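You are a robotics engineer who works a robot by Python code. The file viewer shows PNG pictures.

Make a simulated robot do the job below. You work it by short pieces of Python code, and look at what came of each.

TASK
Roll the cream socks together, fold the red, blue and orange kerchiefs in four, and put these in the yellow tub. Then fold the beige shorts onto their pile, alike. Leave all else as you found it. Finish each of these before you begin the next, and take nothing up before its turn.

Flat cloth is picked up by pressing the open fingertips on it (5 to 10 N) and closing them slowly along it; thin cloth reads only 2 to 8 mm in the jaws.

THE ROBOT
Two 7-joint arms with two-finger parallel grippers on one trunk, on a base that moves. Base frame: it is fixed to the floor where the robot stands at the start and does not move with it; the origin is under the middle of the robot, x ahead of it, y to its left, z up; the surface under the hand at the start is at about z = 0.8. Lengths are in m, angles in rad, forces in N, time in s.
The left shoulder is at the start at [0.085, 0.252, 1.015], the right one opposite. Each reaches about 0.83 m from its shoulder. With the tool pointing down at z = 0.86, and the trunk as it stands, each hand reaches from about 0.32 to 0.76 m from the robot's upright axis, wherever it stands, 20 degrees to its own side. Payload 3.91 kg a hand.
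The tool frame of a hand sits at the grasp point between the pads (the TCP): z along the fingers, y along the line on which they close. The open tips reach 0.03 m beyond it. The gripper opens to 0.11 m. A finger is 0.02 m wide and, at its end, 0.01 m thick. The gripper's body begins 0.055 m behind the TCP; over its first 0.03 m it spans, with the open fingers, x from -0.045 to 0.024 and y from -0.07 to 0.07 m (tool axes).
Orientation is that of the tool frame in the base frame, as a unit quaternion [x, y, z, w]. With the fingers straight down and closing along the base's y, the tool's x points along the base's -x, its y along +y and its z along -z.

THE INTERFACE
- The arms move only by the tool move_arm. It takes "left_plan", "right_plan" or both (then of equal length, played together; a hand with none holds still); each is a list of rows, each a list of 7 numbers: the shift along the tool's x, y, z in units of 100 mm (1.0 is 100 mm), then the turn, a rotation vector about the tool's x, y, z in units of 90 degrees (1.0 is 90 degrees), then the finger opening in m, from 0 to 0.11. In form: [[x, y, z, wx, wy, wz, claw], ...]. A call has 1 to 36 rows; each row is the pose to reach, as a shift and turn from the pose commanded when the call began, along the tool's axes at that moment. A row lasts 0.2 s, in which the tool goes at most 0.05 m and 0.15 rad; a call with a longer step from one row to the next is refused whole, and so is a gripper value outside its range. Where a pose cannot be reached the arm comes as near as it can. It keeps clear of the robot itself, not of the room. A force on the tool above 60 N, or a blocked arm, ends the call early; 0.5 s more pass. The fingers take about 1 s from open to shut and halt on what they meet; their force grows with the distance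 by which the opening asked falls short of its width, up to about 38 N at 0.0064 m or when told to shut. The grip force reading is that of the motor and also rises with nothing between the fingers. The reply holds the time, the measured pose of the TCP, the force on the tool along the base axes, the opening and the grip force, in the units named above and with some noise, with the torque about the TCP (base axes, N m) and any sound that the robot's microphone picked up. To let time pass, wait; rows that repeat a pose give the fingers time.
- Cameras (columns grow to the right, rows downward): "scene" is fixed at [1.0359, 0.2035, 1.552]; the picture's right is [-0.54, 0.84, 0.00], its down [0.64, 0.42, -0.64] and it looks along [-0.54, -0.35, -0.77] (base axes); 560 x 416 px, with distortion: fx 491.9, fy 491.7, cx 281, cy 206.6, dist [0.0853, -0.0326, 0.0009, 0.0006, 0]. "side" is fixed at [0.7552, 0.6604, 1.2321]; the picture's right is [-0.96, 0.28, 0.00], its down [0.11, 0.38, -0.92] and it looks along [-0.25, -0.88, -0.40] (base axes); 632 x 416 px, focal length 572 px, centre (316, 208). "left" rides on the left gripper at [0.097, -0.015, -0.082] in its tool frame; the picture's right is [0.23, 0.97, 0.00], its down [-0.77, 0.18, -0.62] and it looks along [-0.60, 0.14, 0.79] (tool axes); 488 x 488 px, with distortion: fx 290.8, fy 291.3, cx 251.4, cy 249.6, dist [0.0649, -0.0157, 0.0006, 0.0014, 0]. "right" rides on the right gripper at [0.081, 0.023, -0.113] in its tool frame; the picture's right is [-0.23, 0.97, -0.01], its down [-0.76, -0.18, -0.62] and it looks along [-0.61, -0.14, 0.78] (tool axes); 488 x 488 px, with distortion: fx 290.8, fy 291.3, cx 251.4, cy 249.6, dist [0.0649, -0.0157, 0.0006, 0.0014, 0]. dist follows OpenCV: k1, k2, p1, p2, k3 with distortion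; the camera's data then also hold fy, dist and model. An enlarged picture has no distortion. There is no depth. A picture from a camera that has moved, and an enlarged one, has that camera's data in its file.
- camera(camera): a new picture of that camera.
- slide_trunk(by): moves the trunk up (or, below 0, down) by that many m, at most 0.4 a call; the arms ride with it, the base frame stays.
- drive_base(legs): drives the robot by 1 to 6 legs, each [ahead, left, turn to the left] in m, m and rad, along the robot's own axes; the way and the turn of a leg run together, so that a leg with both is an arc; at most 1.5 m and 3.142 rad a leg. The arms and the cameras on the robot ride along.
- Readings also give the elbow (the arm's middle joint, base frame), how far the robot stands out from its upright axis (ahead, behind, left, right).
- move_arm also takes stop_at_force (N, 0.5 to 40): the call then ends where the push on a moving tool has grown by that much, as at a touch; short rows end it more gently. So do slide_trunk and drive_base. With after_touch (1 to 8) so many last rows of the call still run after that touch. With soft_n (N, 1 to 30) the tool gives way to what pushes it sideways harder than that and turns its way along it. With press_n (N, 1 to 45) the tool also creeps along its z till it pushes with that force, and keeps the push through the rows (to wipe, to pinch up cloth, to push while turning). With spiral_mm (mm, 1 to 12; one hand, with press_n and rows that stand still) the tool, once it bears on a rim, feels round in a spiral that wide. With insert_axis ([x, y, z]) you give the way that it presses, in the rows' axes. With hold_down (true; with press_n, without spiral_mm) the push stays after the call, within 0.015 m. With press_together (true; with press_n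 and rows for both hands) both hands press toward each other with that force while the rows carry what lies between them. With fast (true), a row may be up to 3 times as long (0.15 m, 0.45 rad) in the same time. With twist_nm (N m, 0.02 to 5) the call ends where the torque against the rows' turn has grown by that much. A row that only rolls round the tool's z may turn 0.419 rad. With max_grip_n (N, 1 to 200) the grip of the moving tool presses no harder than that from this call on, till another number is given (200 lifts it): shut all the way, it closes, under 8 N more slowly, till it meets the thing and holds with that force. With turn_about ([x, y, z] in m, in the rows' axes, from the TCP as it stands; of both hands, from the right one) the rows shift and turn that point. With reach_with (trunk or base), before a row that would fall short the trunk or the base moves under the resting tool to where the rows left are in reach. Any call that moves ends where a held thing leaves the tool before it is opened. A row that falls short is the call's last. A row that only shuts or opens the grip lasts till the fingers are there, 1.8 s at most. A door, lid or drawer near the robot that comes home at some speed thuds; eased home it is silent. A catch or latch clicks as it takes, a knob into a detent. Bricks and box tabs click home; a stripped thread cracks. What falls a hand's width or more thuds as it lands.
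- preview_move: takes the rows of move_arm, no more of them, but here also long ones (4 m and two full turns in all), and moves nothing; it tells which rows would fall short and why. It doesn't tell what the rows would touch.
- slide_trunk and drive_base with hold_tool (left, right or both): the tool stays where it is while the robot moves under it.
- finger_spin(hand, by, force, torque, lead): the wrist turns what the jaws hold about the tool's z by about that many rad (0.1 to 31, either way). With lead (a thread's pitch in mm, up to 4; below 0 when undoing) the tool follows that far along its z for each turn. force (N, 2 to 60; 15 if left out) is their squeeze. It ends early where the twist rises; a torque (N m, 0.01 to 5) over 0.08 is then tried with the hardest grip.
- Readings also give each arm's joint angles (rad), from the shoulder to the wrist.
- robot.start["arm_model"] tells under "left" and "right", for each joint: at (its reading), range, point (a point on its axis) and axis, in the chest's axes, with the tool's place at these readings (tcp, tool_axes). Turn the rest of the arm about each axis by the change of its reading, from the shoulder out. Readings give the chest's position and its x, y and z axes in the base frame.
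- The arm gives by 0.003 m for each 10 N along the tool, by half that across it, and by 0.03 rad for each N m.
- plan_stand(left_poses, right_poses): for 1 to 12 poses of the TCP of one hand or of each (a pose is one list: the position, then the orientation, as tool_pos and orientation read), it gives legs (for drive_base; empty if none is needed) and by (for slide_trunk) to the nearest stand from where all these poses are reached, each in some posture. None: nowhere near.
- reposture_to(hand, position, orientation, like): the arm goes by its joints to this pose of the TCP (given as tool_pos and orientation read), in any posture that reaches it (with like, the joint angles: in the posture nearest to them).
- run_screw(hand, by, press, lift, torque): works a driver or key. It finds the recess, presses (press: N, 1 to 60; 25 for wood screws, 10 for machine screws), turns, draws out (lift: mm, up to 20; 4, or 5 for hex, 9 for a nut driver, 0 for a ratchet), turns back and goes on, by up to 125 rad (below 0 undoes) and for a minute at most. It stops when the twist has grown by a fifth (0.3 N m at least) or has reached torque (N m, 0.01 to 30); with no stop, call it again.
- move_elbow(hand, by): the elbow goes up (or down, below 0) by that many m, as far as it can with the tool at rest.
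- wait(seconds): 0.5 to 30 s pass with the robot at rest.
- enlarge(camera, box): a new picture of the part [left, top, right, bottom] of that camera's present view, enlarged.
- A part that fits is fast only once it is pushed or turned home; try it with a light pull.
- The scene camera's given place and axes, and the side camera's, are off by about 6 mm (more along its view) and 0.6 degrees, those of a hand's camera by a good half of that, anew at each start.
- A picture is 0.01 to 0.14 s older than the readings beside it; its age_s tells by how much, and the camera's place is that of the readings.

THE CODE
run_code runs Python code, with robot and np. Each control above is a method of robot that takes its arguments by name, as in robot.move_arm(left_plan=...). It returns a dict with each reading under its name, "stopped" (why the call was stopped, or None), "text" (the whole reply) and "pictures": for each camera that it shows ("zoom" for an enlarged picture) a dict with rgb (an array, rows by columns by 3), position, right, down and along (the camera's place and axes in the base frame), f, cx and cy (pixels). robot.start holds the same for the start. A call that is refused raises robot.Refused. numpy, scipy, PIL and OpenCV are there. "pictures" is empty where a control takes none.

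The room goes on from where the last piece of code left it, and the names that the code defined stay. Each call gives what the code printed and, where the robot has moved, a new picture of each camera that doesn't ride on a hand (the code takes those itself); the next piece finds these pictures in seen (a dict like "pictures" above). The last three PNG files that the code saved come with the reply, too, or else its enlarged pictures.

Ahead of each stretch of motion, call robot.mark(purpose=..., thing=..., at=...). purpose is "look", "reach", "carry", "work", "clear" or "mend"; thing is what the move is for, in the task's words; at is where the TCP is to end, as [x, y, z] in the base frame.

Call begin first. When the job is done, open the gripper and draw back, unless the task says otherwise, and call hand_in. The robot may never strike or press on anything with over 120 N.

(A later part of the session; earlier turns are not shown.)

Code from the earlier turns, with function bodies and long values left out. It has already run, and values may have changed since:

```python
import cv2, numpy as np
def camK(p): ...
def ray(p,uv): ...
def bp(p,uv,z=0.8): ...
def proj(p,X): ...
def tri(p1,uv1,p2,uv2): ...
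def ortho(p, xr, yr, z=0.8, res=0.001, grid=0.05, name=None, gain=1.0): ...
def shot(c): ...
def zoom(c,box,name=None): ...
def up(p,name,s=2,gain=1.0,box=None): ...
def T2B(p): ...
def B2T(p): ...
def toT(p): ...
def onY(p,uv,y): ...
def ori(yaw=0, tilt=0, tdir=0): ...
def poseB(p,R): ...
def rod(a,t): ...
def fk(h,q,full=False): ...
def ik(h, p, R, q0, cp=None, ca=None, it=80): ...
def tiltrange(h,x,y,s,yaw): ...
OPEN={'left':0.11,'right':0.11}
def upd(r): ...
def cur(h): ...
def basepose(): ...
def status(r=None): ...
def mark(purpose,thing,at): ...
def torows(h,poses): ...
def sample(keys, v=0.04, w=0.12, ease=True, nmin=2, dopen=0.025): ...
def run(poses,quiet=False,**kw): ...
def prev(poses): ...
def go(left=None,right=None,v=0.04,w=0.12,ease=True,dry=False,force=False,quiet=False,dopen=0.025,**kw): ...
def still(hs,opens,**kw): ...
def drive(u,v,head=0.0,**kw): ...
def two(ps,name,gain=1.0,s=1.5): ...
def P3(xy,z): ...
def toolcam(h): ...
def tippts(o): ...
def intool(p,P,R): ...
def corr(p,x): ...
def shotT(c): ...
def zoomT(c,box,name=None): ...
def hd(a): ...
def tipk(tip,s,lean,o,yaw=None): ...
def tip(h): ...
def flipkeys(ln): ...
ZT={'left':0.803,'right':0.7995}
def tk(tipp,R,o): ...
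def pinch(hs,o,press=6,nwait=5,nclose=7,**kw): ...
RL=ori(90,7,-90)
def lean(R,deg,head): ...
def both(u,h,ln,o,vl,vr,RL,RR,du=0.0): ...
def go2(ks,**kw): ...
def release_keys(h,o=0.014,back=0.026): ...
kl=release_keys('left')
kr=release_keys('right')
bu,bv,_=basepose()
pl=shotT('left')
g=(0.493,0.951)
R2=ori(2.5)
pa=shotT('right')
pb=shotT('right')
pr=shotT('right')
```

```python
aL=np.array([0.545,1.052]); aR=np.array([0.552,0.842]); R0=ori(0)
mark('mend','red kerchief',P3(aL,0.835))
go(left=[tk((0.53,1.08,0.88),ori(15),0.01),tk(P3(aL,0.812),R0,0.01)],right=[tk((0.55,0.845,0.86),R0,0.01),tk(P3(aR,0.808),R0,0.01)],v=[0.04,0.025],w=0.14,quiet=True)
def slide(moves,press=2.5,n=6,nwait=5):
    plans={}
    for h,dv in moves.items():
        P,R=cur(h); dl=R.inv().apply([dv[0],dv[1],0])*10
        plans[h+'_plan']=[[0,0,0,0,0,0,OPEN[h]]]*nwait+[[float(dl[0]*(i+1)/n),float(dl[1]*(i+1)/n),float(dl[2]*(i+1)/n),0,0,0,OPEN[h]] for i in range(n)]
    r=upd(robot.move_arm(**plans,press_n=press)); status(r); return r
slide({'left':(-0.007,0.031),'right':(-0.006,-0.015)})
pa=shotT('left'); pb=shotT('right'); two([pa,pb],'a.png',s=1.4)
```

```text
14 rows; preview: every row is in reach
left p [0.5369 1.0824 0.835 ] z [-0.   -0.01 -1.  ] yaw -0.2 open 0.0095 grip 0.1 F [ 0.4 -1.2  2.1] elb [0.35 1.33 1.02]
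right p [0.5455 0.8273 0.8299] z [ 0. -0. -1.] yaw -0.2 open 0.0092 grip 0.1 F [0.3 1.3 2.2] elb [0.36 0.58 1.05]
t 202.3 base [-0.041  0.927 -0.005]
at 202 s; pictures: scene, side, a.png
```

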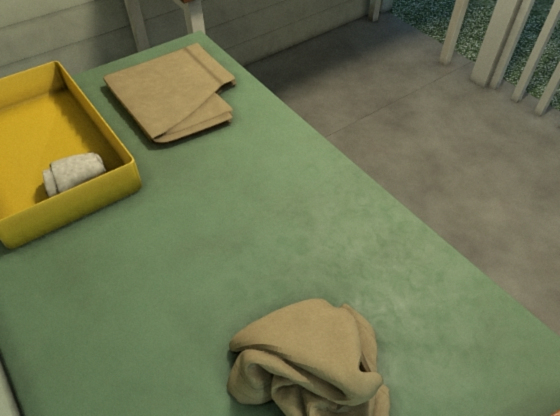

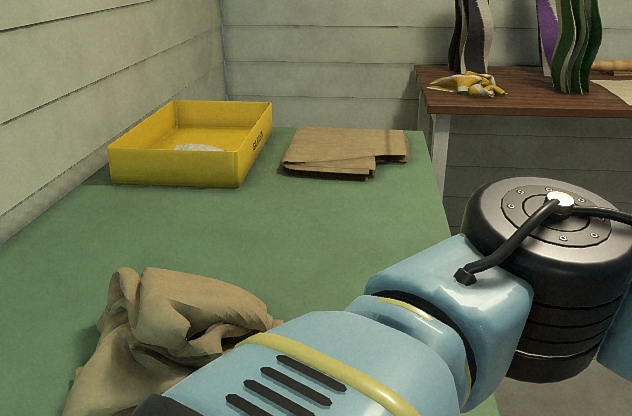

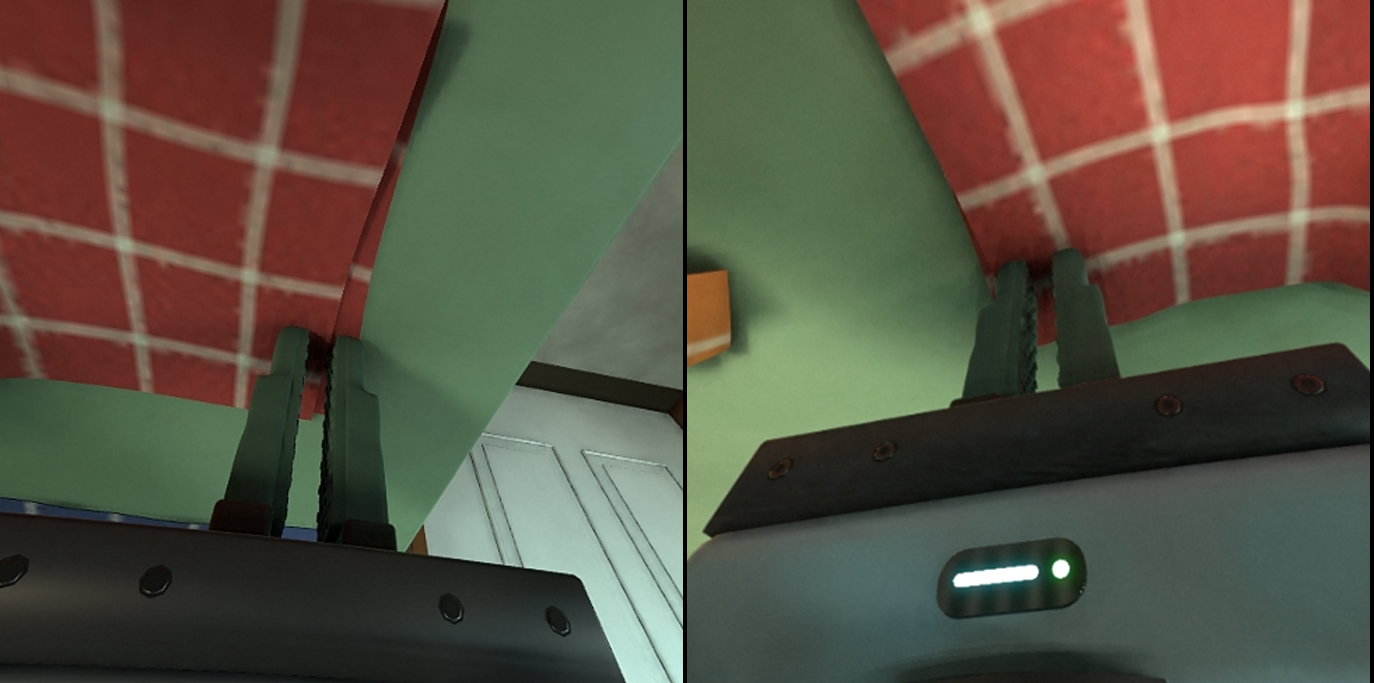

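```python
slide({'left':(-0.002,0.011),'right':(0,0)},press=2.5,n=3,nwait=0)
mark('reach','red kerchief',(0.50,0.815,0.835))
bu,bv,_=basepose(); pL=tip('left'); pR=tip('right')
go(left=[tk(pL+[0,0,0.03],R0,0.01),tk((0.53,1.0,0.90),R0,0.03),tk((0.52,0.90,0.905),R0,0.04)],right=[tk(pR+[0,0,0.03],R0,0.01),tk((0.52,0.74,0.93),R0,0.03),tk((0.47,0.66,0.96),R0,0.04)],v=[0.02,0.04,0.04])
pl=shotT('left'); up(pl,'a.png')
ortho(pl,(0.36,0.64),(0.76,1.14),z=0.805,res=0.0004,grid=0.02,name='b.png',gain=1.1)
```

```text
left p [0.5351 1.0924 0.8349] z [-0.   -0.01 -1.  ] yaw -0.2 open 0.0095 grip 0.6 F [ 0.3 -1.4  2.7] elb [0.34 1.33 1.02]
right p [0.5454 0.827  0.8299] z [ 0. -0. -1.] yaw -0.2 open 0.0092 grip 0.0 F [0.2 1.1 2.5] elb [0.36 0.58 1.05]
t 203.4 base [-0.041  0.927 -0.005]
9 rows; preview: every row is in reach
left p [0.5197 0.9004 0.934 ] z [-0.  0. -1.] yaw -0.0 open 0.0405 grip 0.1 F [ 0.1 -0.2  0.1] elb [0.38 1.17 1.07]
right p [0.4696 0.6593 0.9886] z [ 0. -0. -1.] yaw 0.1 open 0.0403 grip 0.1 F [ 0.2 -0.2  0.2] elb [0.26 0.44 1.11]
t 206.0 base [-0.041  0.927 -0.005]
at 206 s; pictures: scene, side, a.png, b.png
```

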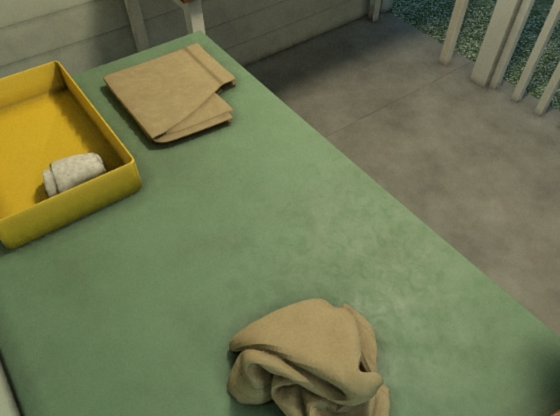

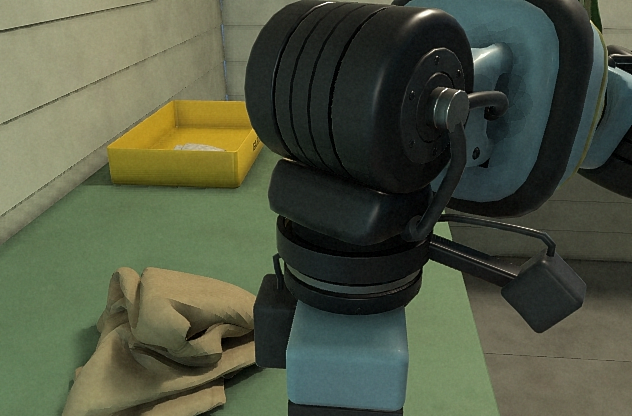

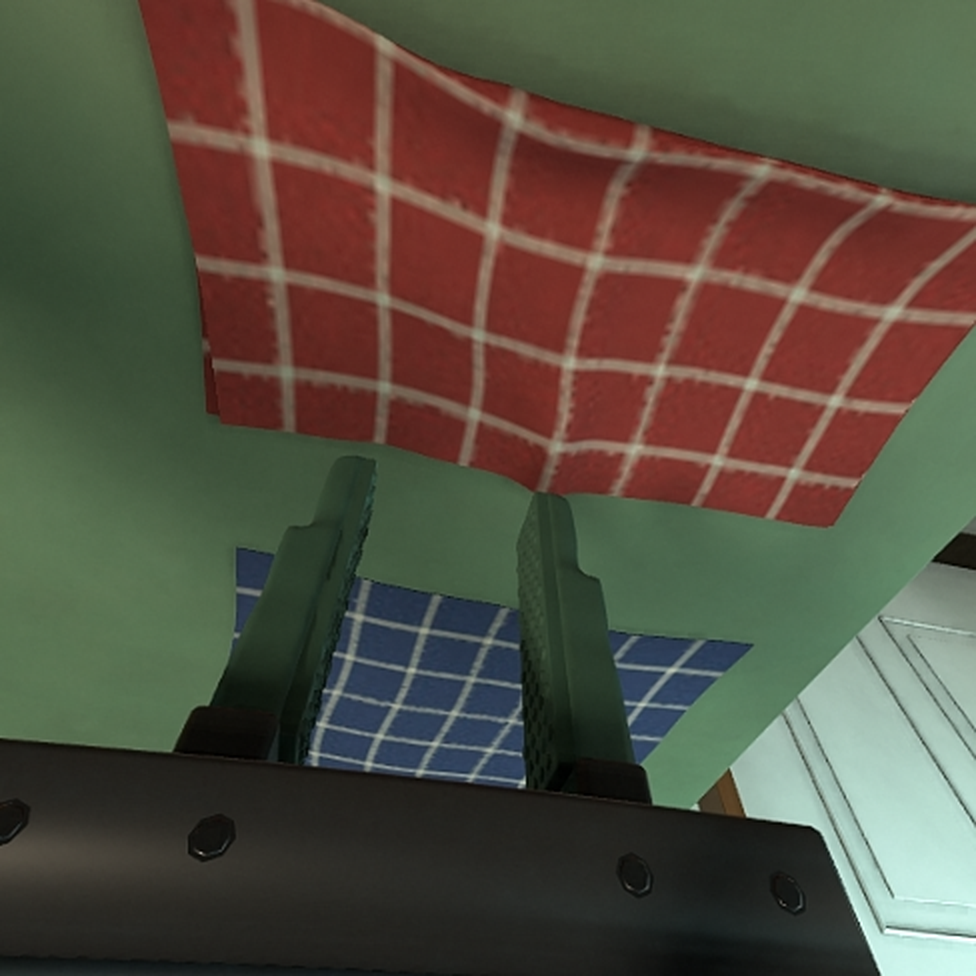

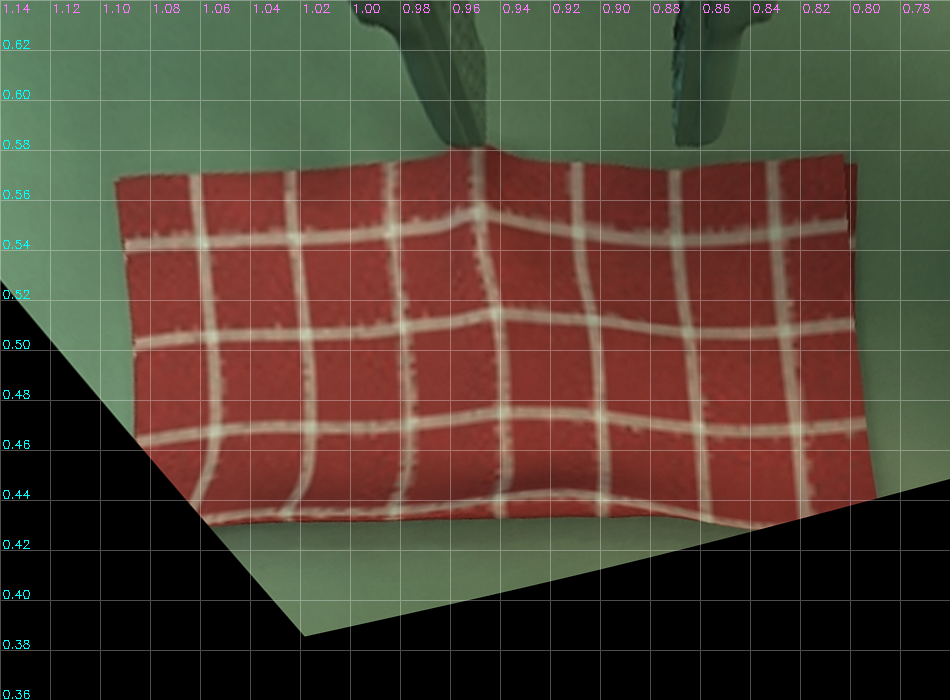

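```python
def scoop_pose(h,edge,head,o,gap,ln,yaw,hz):
    d=hd(head); c=P3(edge,0)+(o/2-gap)*d; return tk(P3(c,ZT[h]+hz),ori(yaw,ln,head),o)
def scoop(heads,press=5,nwait=5,n=9,frac=1.0):
    plans={}
    for h,head in heads.items():
        P,R=cur(h); o=OPEN[h]; dl=R.inv().apply(hd(head))*10*frac
        rows=[[0,0,0,0,0,0,o]]*nwait+[list(dl*o/2*(i+1)/n)+[0,0,0,o*(1-(i+1)/n)] for i in range(n)]
        rows.append(rows[-1]); plans[h+'_plan']=[[float(x) for x in r] for r in rows]; OPEN[h]=0.0
    r=upd(robot.move_arm(**plans,press_n=press)); status(r); return r
e=(0.506,0.798)
go(left=[scoop_pose('left',e,92,0.04,0.006,3,2,0.035),scoop_pose('left',e,92,0.04,0.006,3,2,0.009)],v=[0.035,0.02],quiet=True)
pa=shotT('left')
scoop({'left':92})
pb=shotT('left'); two([pa,pb],'a.png',s=1.4)
```

```text
7 rows; preview: every row is in reach
left p [0.5051 0.8313 0.8383] z [-0.    0.05 -1.  ] yaw 1.9 open 0.002 grip 37.6 F [-1.   1.3 10.7] elb [0.37 1.1  1.03]
right p [0.4694 0.6602 0.9886] z [ 0. -0. -1.] yaw 0.1 open 0.0403 grip 0.1 F [-0.1  0.3 -0.1] elb [0.26 0.44 1.11]
t 211.6 base [-0.041  0.927 -0.005]
at 212 s; pictures: scene, side, a.png
```

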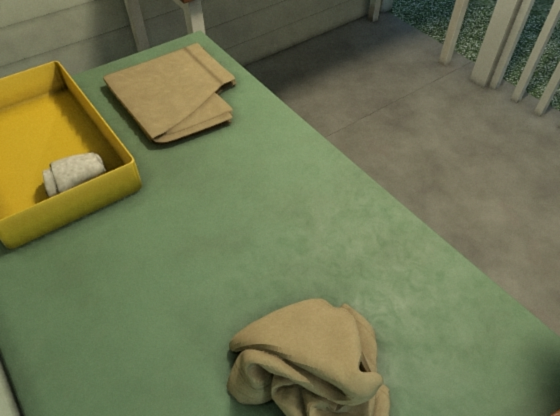

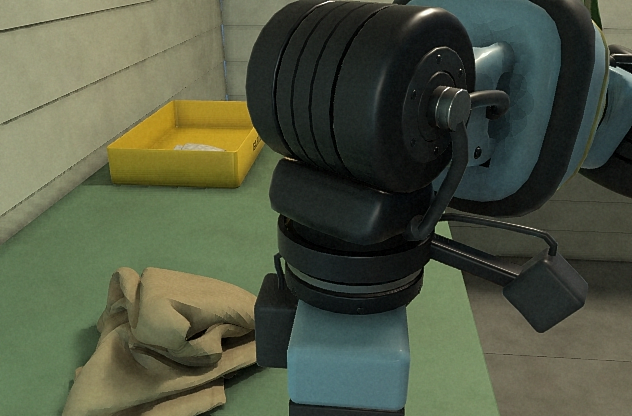

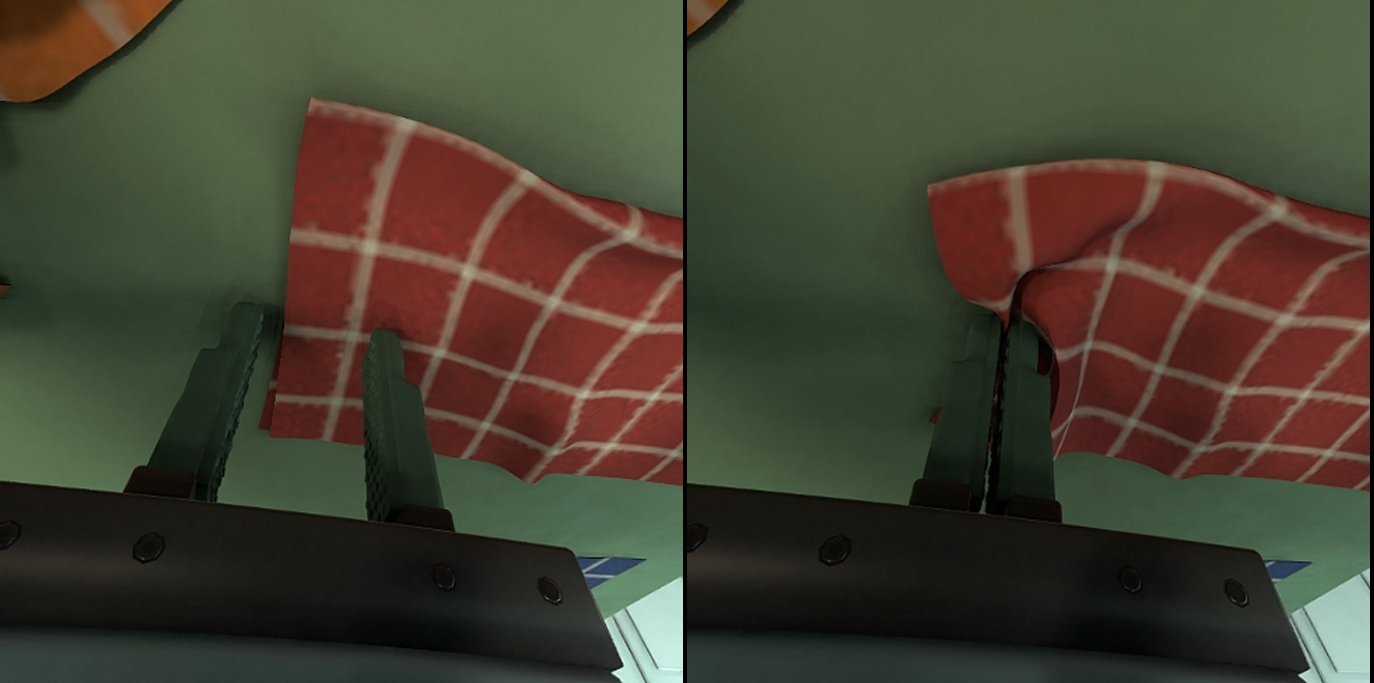

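```python
t0=tip('left'); print(t0)
mark('work','red kerchief',(0.503,1.08,0.84))
go(left=[tk(t0+[0,0.012,0.055],ori(1,-8,90),0)],v=0.018)
pa=shotT('left'); pb=shotT('right'); two([pa,pb],'a.png',s=1.6); zoom('right',[330,0,488,220],'b.png')
```

```text
[0.50495822 0.83287612 0.80834112]
5 rows; preview: every row is in reach
left p [0.5052 0.8489 0.889 ] z [-0.   -0.14 -0.99] yaw 1.2 open 0.002 grip 37.9 F [ 0.3 -0.2 -0.2] elb [0.38 1.15 1.04]
right p [0.4698 0.6599 0.9885] z [ 0. -0. -1.] yaw 0.1 open 0.0403 grip 0.2 F [-0.2  0.6  0.3] elb [0.26 0.44 1.11]
t 213.3 base [-0.041  0.927 -0.005]
at 213 s; pictures: scene, side, a.png, b.png
```

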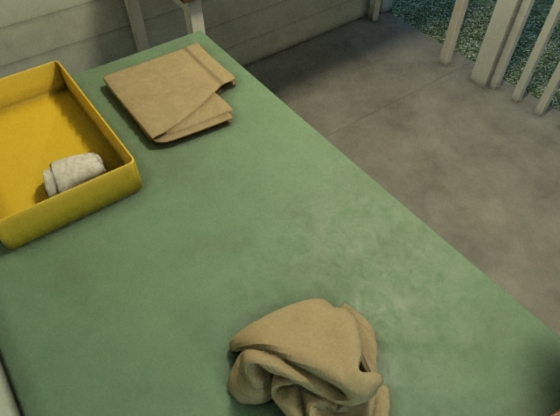

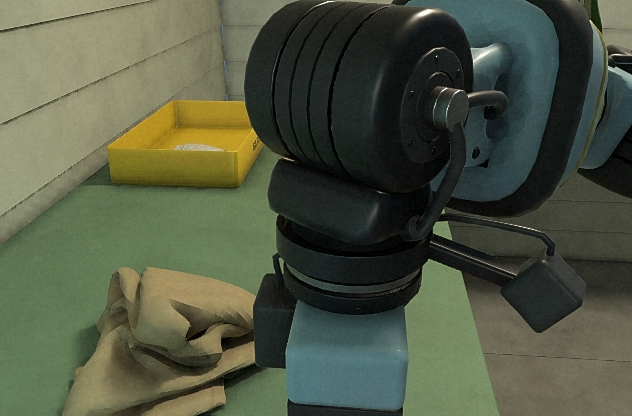

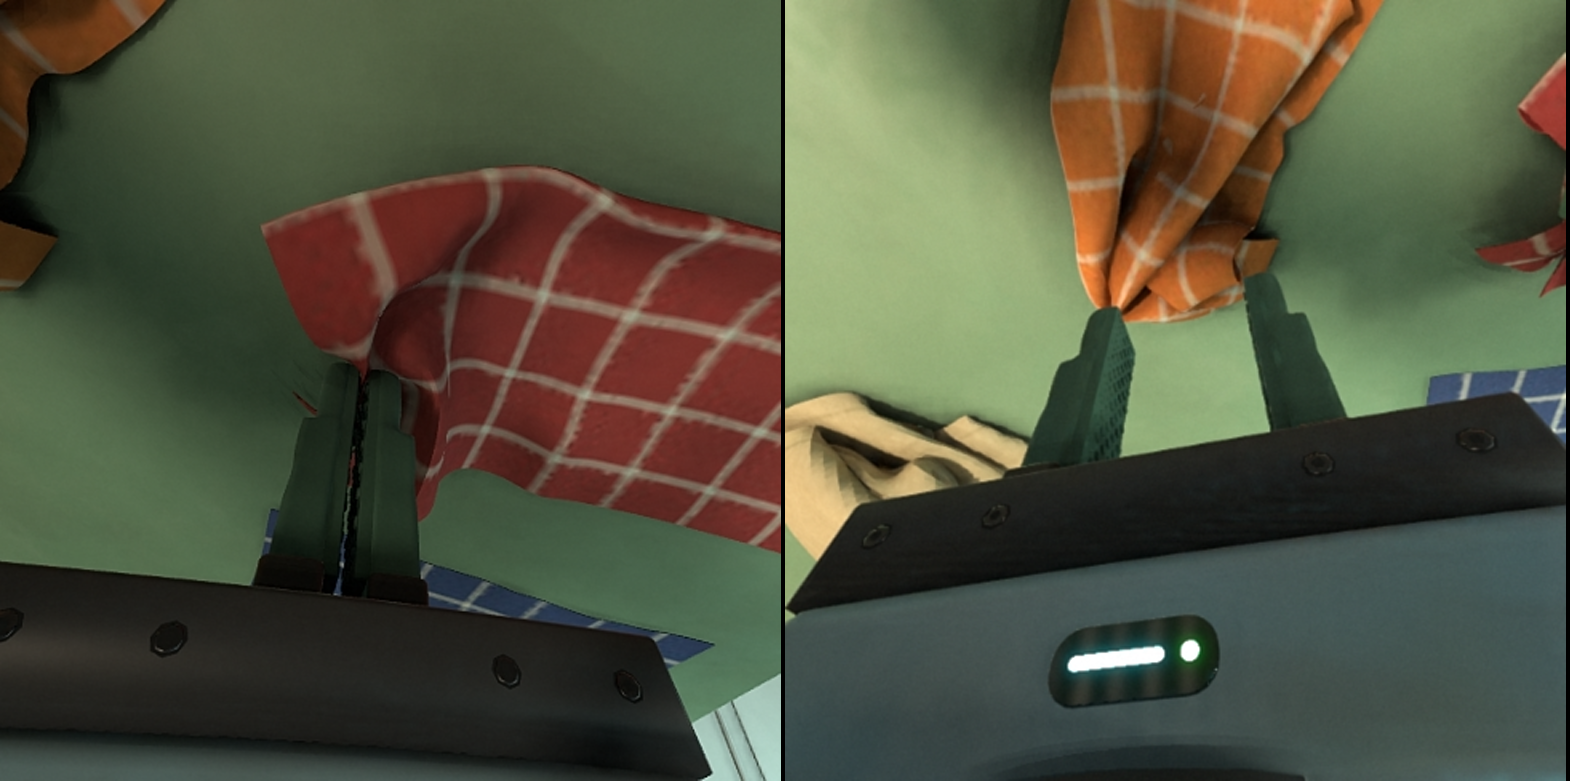

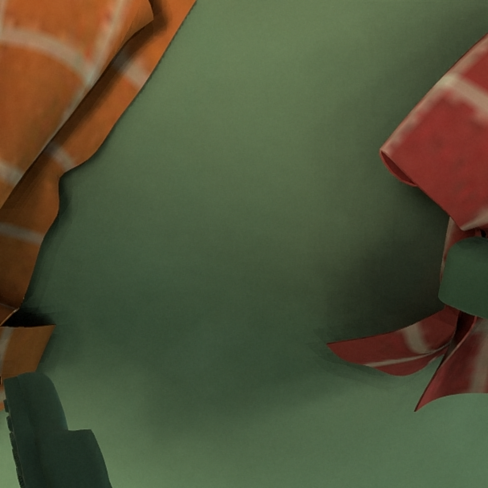

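```python
zr=zoomT('right',[330,0,488,220],'b.png'); zl=zoomT('left',[140,170,300,330],'a.png')
print(tri(pa,(293/1.6,392/1.6),zr,(328,343)),tip('left'))
print(tri(pa,(261/1.6,227/1.6),zr,(380,152)))
```

```text
(array([0.5350628 , 0.81637085, 0.83270629]), np.float64(0.0013305201737420062)) [0.50511847 0.84469244 0.859291  ]
(array([0.45889752, 0.80804753, 0.86167483]), np.float64(0.0010423683649248411))
at 213 s; pictures: b.png, a.png
```

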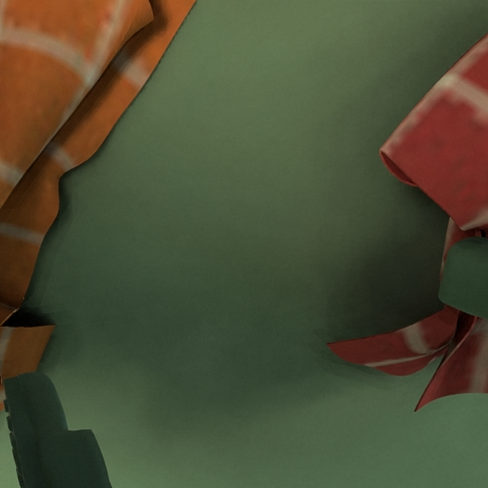

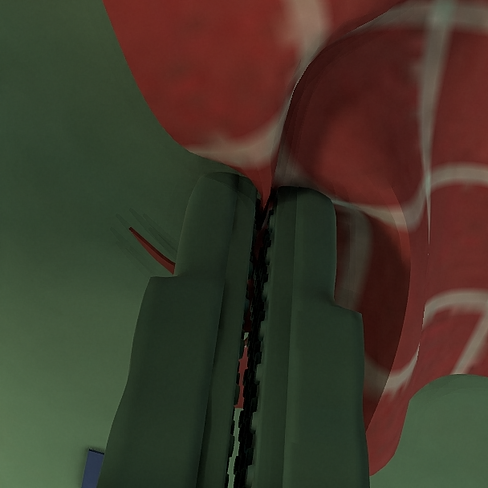

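```python
for (u,v,z,ln) in[(0.505,0.90,1.105,0),(0.54,0.90,1.105,0),(0.505,0.90,1.105,12),(0.505,0.90,1.105,20)]:
    print(u,v,z,ln); go(left=[tk((u,v-0.02,0.98),lean(ori(0),ln/2,0),0),tk((u,v,z),lean(ori(0),ln,0),0)],v=0.03,dry=True)
```

```text
0.505 0.9 1.105 0
10 rows; preview: every row is in reach
0.54 0.9 1.105 0
11 rows; preview: left hand would fall short: row 10, 11 (row 10: the arm would meet the robot's body; short by 0.018 m and 0.0 rad; the last pose is in reach with the trunk moved by 0.05 m; with reach_with the robot looks for a place from which the rows are in reach)
0.505 0.9 1.105 12
10 rows; preview: every row is in reach
0.505 0.9 1.105 20
10 rows; preview: every row is in reach
at 213 s; pictures: scene, side
```

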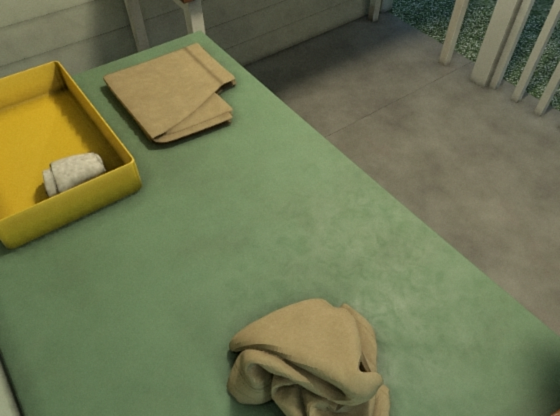

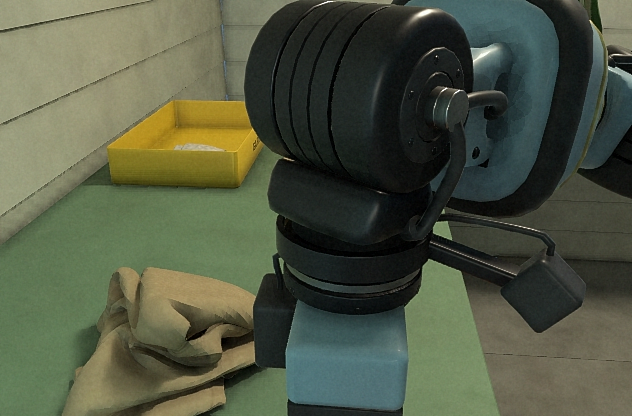

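```python
mark('work','red kerchief',(0.50,0.885,0.84))
go(left=[tk((0.503,0.875,0.98),ori(0),0),tk((0.50,0.885,1.103),lean(ori(0),4,0),0)],v=0.03)
pa=shotT('left'); pb=shotT('right'); two([pa,pb],'a.png',s=1.6); zl=zoomT('left',[130,40,340,300],'b.png')
```

```text
10 rows; preview: every row is in reach
left p [0.4961 0.8852 1.1331] z [ 0.08  0.   -1.  ] yaw -0.2 open 0.002 grip 38.6 F [ 0.4 -0.3 -0.2] elb [0.33 1.12 1.19]
right p [0.4698 0.66   0.9884] z [ 0. -0. -1.] yaw 0.1 open 0.0403 grip 0.0 F [0.1 0.6 0.1] elb [0.26 0.44 1.11]
t 215.8 base [-0.041  0.927 -0.005]
at 218 s; pictures: scene, side, a.png, b.png
```

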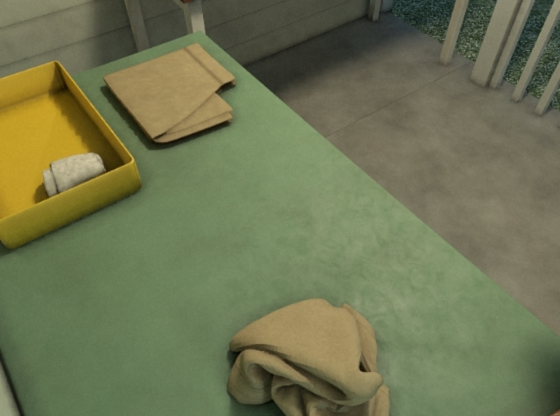

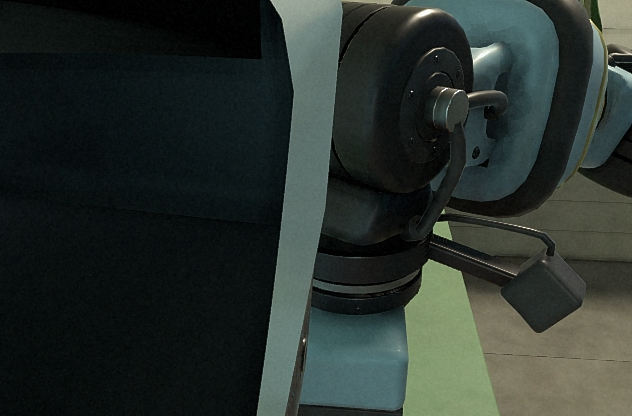

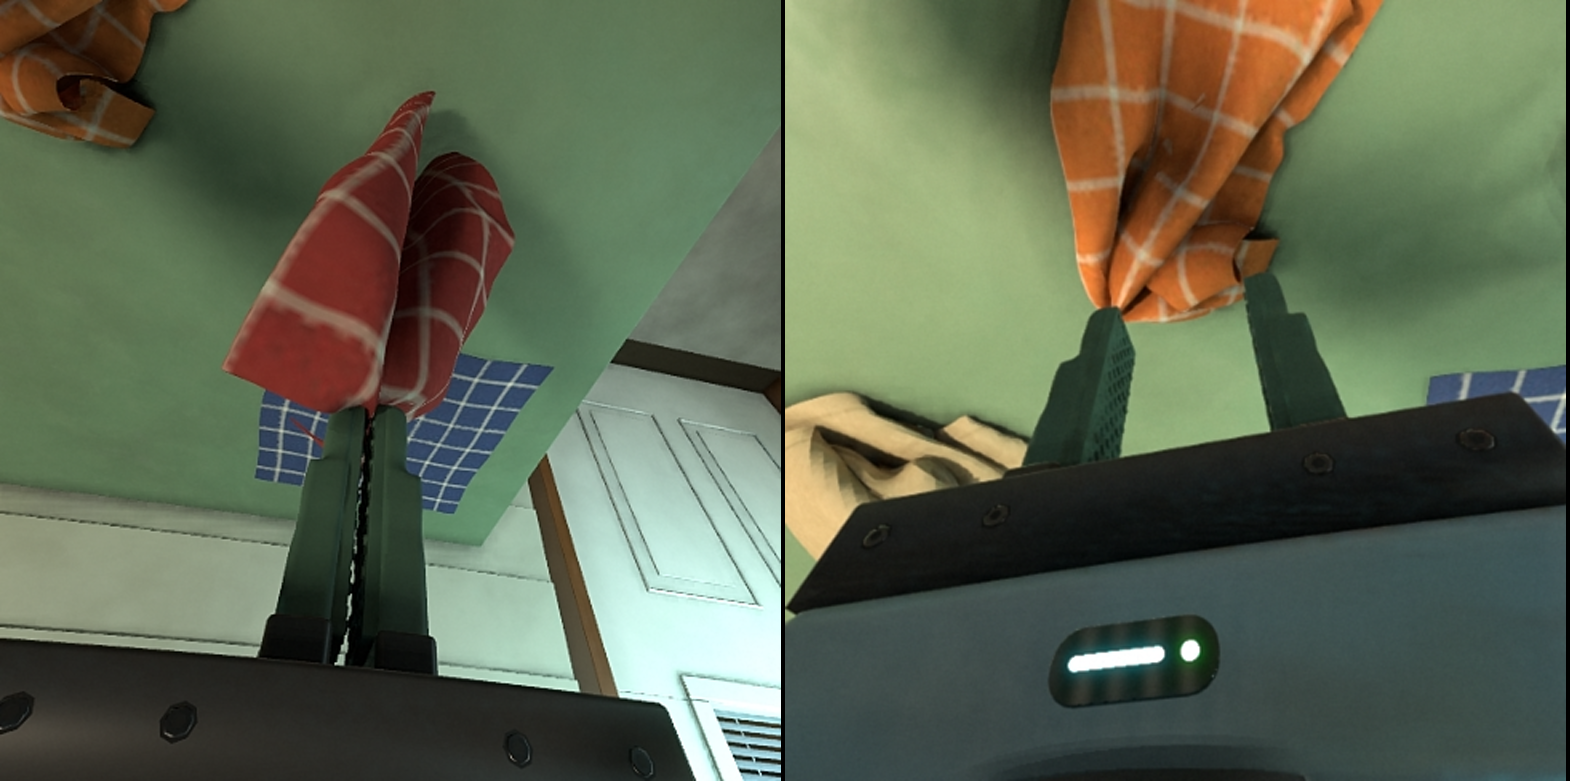

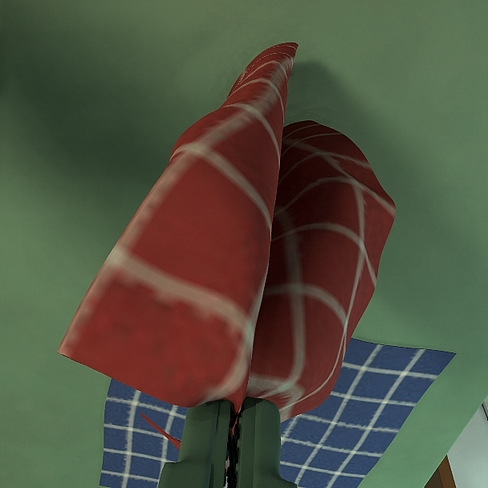

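```python
go(left=[tk((0.50,0.915,1.08),ori(0),0),tk((0.50,1.065,0.955),ori(0),0)],v=0.022)
pa=shotT('left'); up(pa,'a.png'); ortho(pa,(0.36,0.64),(0.8,1.16),z=0.805,res=0.0004,grid=0.02,name='b.png',gain=1.1)
```

```text
13 rows; preview: every row is in reach
left p [0.4997 1.0649 0.9844] z [-0.01 -0.   -1.  ] yaw 0.3 open 0.002 grip 38.3 F [ 0.2 -0.   0.2] elb [0.34 1.32 1.11]
right p [0.4699 0.66   0.9884] z [ 0. -0. -1.] yaw 0.1 open 0.0403 grip 0.1 F [-0.   0.3  0.3] elb [0.26 0.44 1.11]
t 221.1 base [-0.041  0.927 -0.005]
at 221 s; pictures: scene, side, a.png, b.png
```

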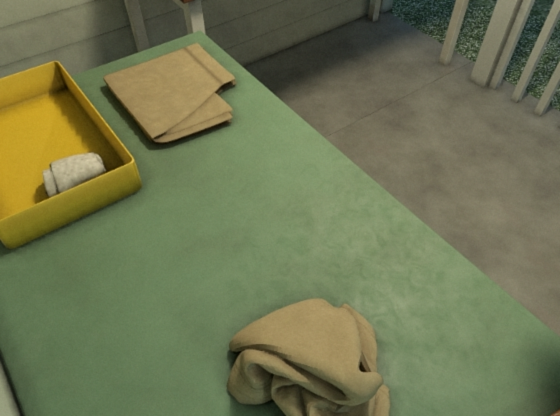

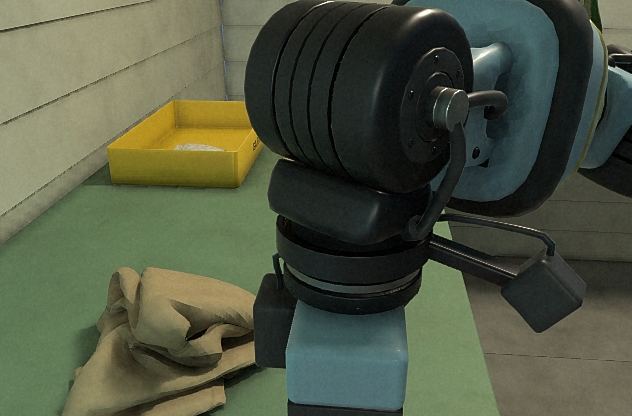

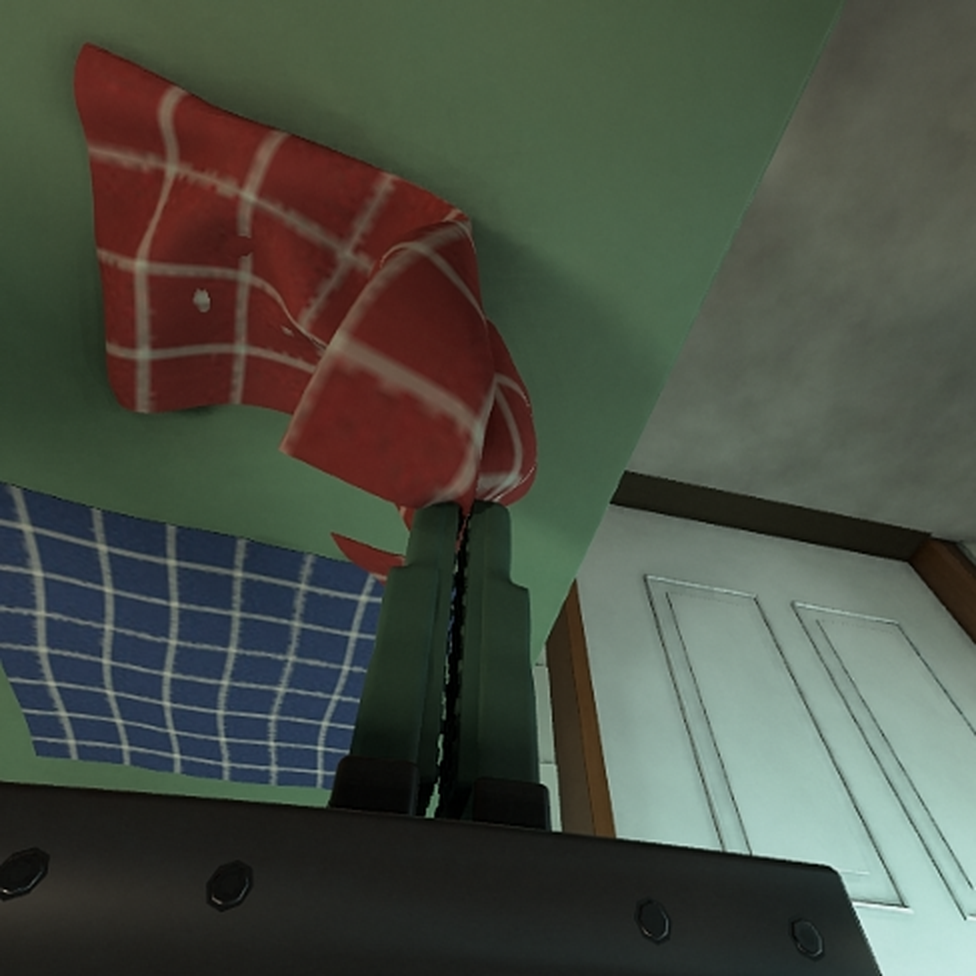

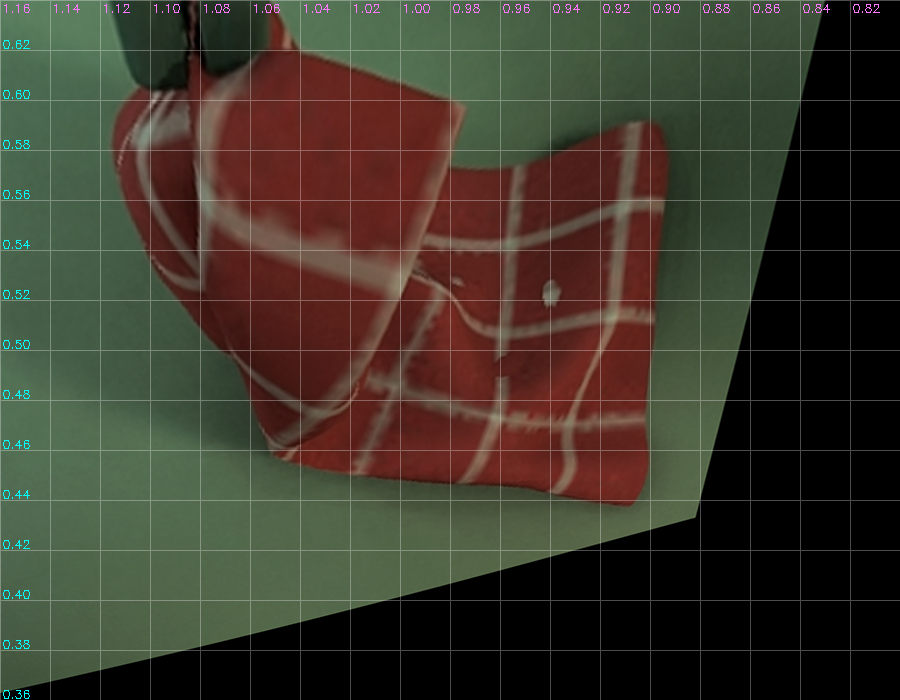

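```python
mark('mend','red kerchief',(0.505,0.83,0.84))
go(left=[tk((0.50,1.075,1.07),ori(0),0),tk((0.50,1.09,1.10),lean(ori(0),4,0),0),tk((0.50,1.045,1.065),ori(0),0),tk((0.505,0.92,0.93),ori(0),0),tk((0.505,0.822,0.815),ori(0,12,90),0)],v=[0.03,0.025,0.025,0.025,0.022])
kl=[(cur('left')[0],None,0.03)]
go(left=[tk((0.505,0.818,0.818),ori(0,10,90),0.04),tk((0.505,0.80,0.85),ori(0,5,90),0.04),tk((0.52,0.90,0.93),ori(0),0.036)],v=[0.005,0.02,0.04],dopen=0.015)
pa=shotT('left'); up(pa,'a.png'); ortho(pa,(0.36,0.64),(0.76,1.14),z=0.805,res=0.0004,grid=0.02,name='b.png',gain=1.1)
```

```text
24 rows; preview: left hand would fall short: row 22, 23, 24 (row 22: the arm would meet the robot's body; short by 0.008 m and 0.017 rad; no clear posture reaches the last pose from here; it does with the base 0.1 m ahead and 0.0 to the left; it does with the tool turned by [-0.244, 0.105, 0.0] rad about the base axes; with reach_with the robot looks for a place from which the rows are in reach)
Traceback (most recent call last):
  File "code61", line 3, in <module>
    go(left=[tk((0.50,1.075,1.07),ori(0),0),tk((0.50,1.09,1.10),lean(ori(0),4,0),0),tk((0.50,1.045,1.065),ori(0),0),tk((0.505,0.92,0.93),ori(0),0),tk((0.505,0.822,0.815),ori(0,12,90),0)],v=[0.03,0.025,0.025,0.025,0.022])
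    ~~^^^^^^^^^^^^^^^^^^^^^^^^^^^^^^^^^^^^^^^^^^^^^^^^^^^^^^^^^^^^^^^^^^^^^^^^^^^^^^^^^^^^^^^^^^^^^^^^^^^^^^^^^^^^^^^^^^^^^^^^^^^^^^^^^^^^^^^^^^^^^^^^^^^^^^^^^^^^^^^^^^^^^^^^^^^^^^^^^^^^^^^^^^^^^^^^^^^^^^^^^^^^^^^^^^^^^^
  File "code8", line 67, in go
    if not ok and not force: raise RuntimeError('would fall short')
                             ^^^^^^^^^^^^^^^^^^^^^^^^^^^^^^^^^^^^^^
RuntimeError: would fall short
at 221 s; pictures: scene, side
```

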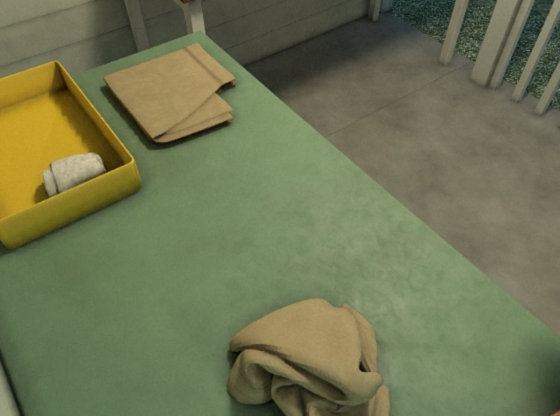

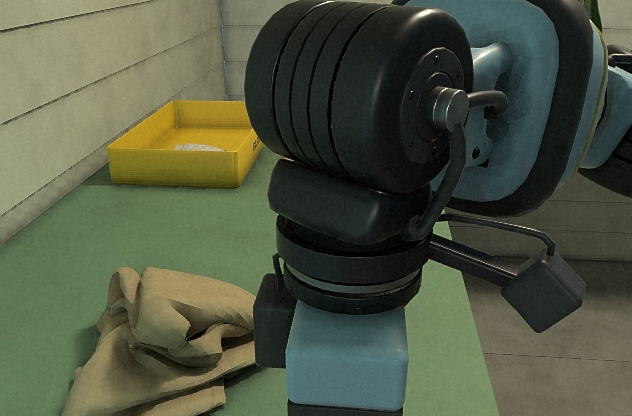

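```python
go(left=[tk((0.50,1.085,1.06),ori(0),0),tk((0.50,1.10,1.10),lean(ori(0),4,0),0),tk((0.50,1.06,1.07),ori(0),0),tk((0.505,0.935,0.935),ori(0),0),tk((0.505,0.835,0.815),ori(0),0)],v=[0.03,0.025,0.025,0.025,0.022])
go(left=[tk((0.505,0.833,0.818),ori(0),0.035),tk((0.505,0.825,0.86),ori(0),0.04),tk((0.53,0.91,0.94),ori(0),0.036)],v=[0.005,0.02,0.04],dopen=0.015)
pa=shotT('left'); up(pa,'a.png'); ortho(pa,(0.36,0.64),(0.76,1.14),z=0.805,res=0.0004,grid=0.02,name='b.png',gain=1.1)
```

```text
24 rows; preview: every row is in reach
left p [0.5053 0.8348 0.8455] z [ 0. -0. -1.] yaw -0.2 open 0.002 grip 38.3 F [0.4 0.3 0.4] elb [0.37 1.11 1.04]
right p [0.4698 0.6599 0.9885] z [ 0. -0. -1.] yaw 0.1 open 0.0403 grip 0.1 F [0.1 0.5 0.2] elb [0.26 0.44 1.11]
t 226.4 base [-0.041  0.927 -0.005]
9 rows; preview: every row is in reach
left p [0.529  0.9096 0.9705] z [ 0.  0. -1.] yaw -0.3 open 0.037 grip 0.1 F [0.2 0.1 0.2] elb [0.37 1.17 1.11]
right p [0.4698 0.6598 0.9884] z [ 0. -0. -1.] yaw 0.1 open 0.0403 grip 0.1 F [-0.2  0.1  0. ] elb [0.26 0.44 1.11]
t 229.2 base [-0.041  0.927 -0.005]
at 229 s; pictures: scene, side, a.png, b.png
```

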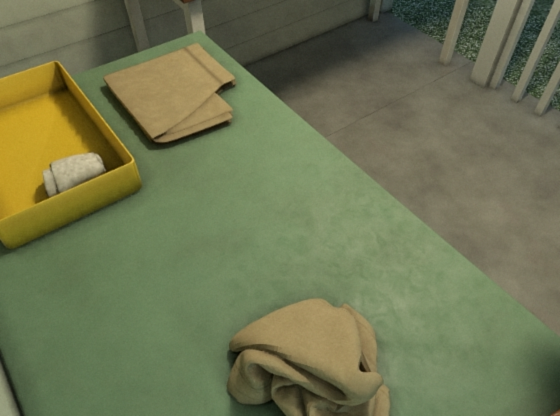

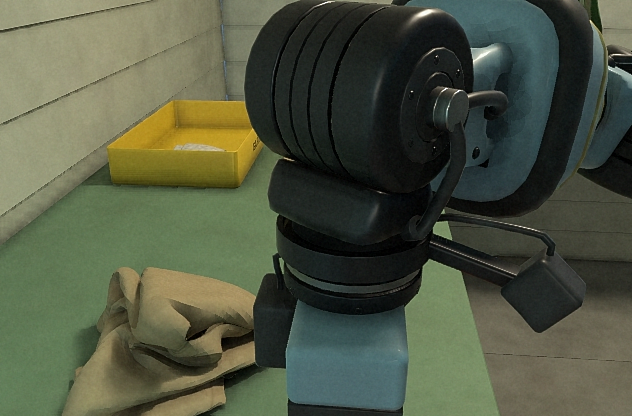

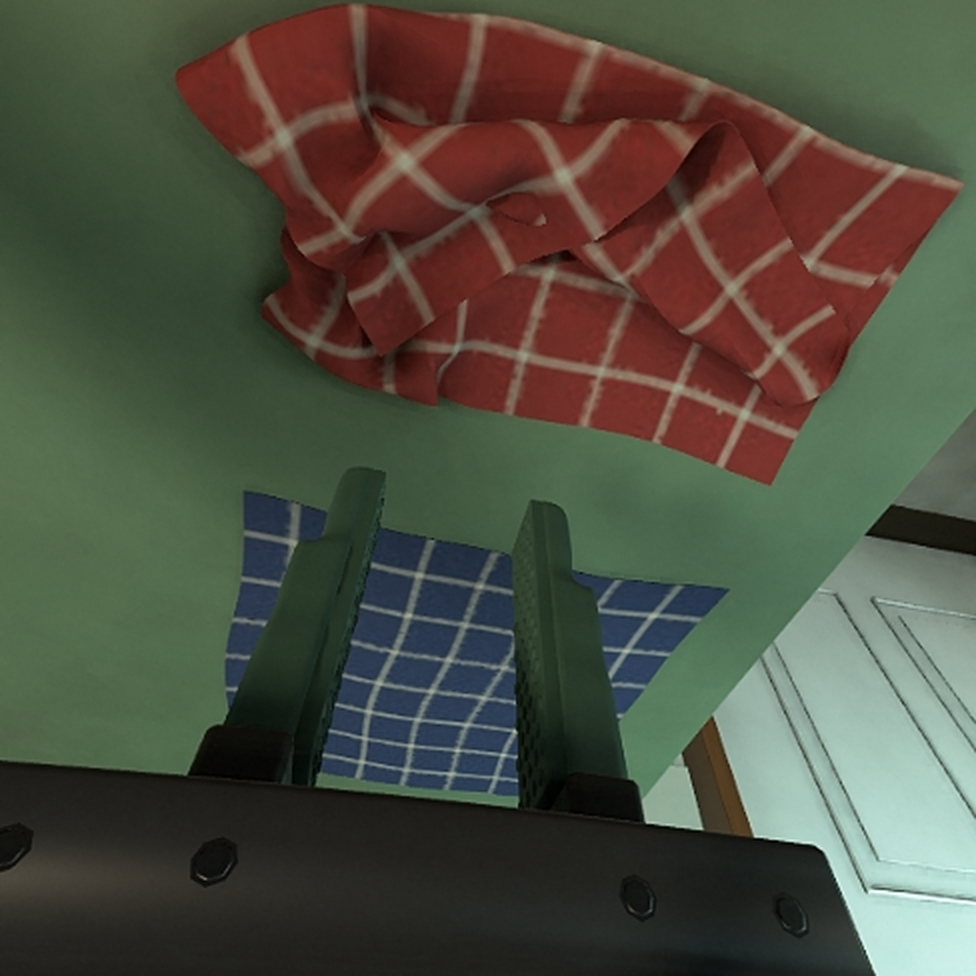

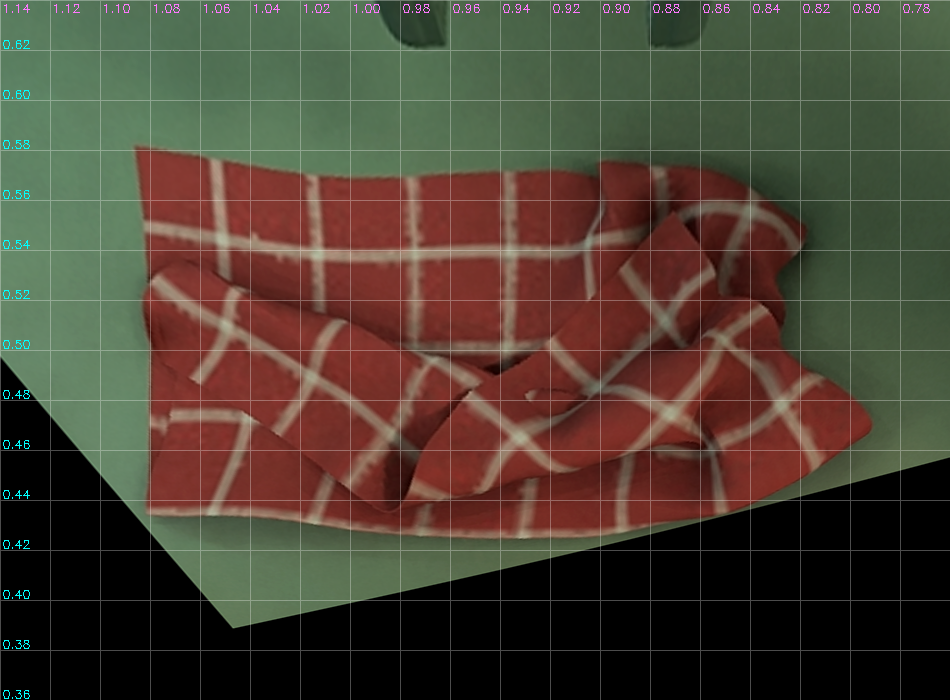

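```python
mark('mend','red kerchief',(0.443,1.052,0.835))
go(left=[tk((0.445,1.058,0.875),RL,0.026)],right=[tk((0.455,0.815,0.875),lean(ori(-70),7,105),0.026)],v=0.04,w=0.14)
pa=shotT('left'); pb=shotT('right'); two([pa,pb],'a.png',s=1.5)
ortho(pa,(0.38,0.60),(0.96,1.12),z=0.808,res=0.0003,grid=0.01,name='b.png',gain=1.2)
ortho(pb,(0.38,0.60),(0.76,0.92),z=0.805,res=0.0003,grid=0.01,name='c.png',gain=1.2)
```

```text
13 rows; preview: every row is in reach
left p [0.4448 1.0619 0.9039] z [ 0.   -0.12 -0.99] yaw -269.6 open 0.027 grip 0.0 F [-0.2 -0.7 -0.2] elb [0.31 1.36 1.09]
right p [0.4561 0.8118 0.9051] z [-0.04  0.12 -0.99] yaw -70.0 open 0.0262 grip 0.1 F [ 3.7 -0.1 -2.6] elb [0.32 0.51 1.11]
t 232.2 base [-0.041  0.927 -0.005]
at 232 s; pictures: scene, side, a.png, b.png, c.png
```

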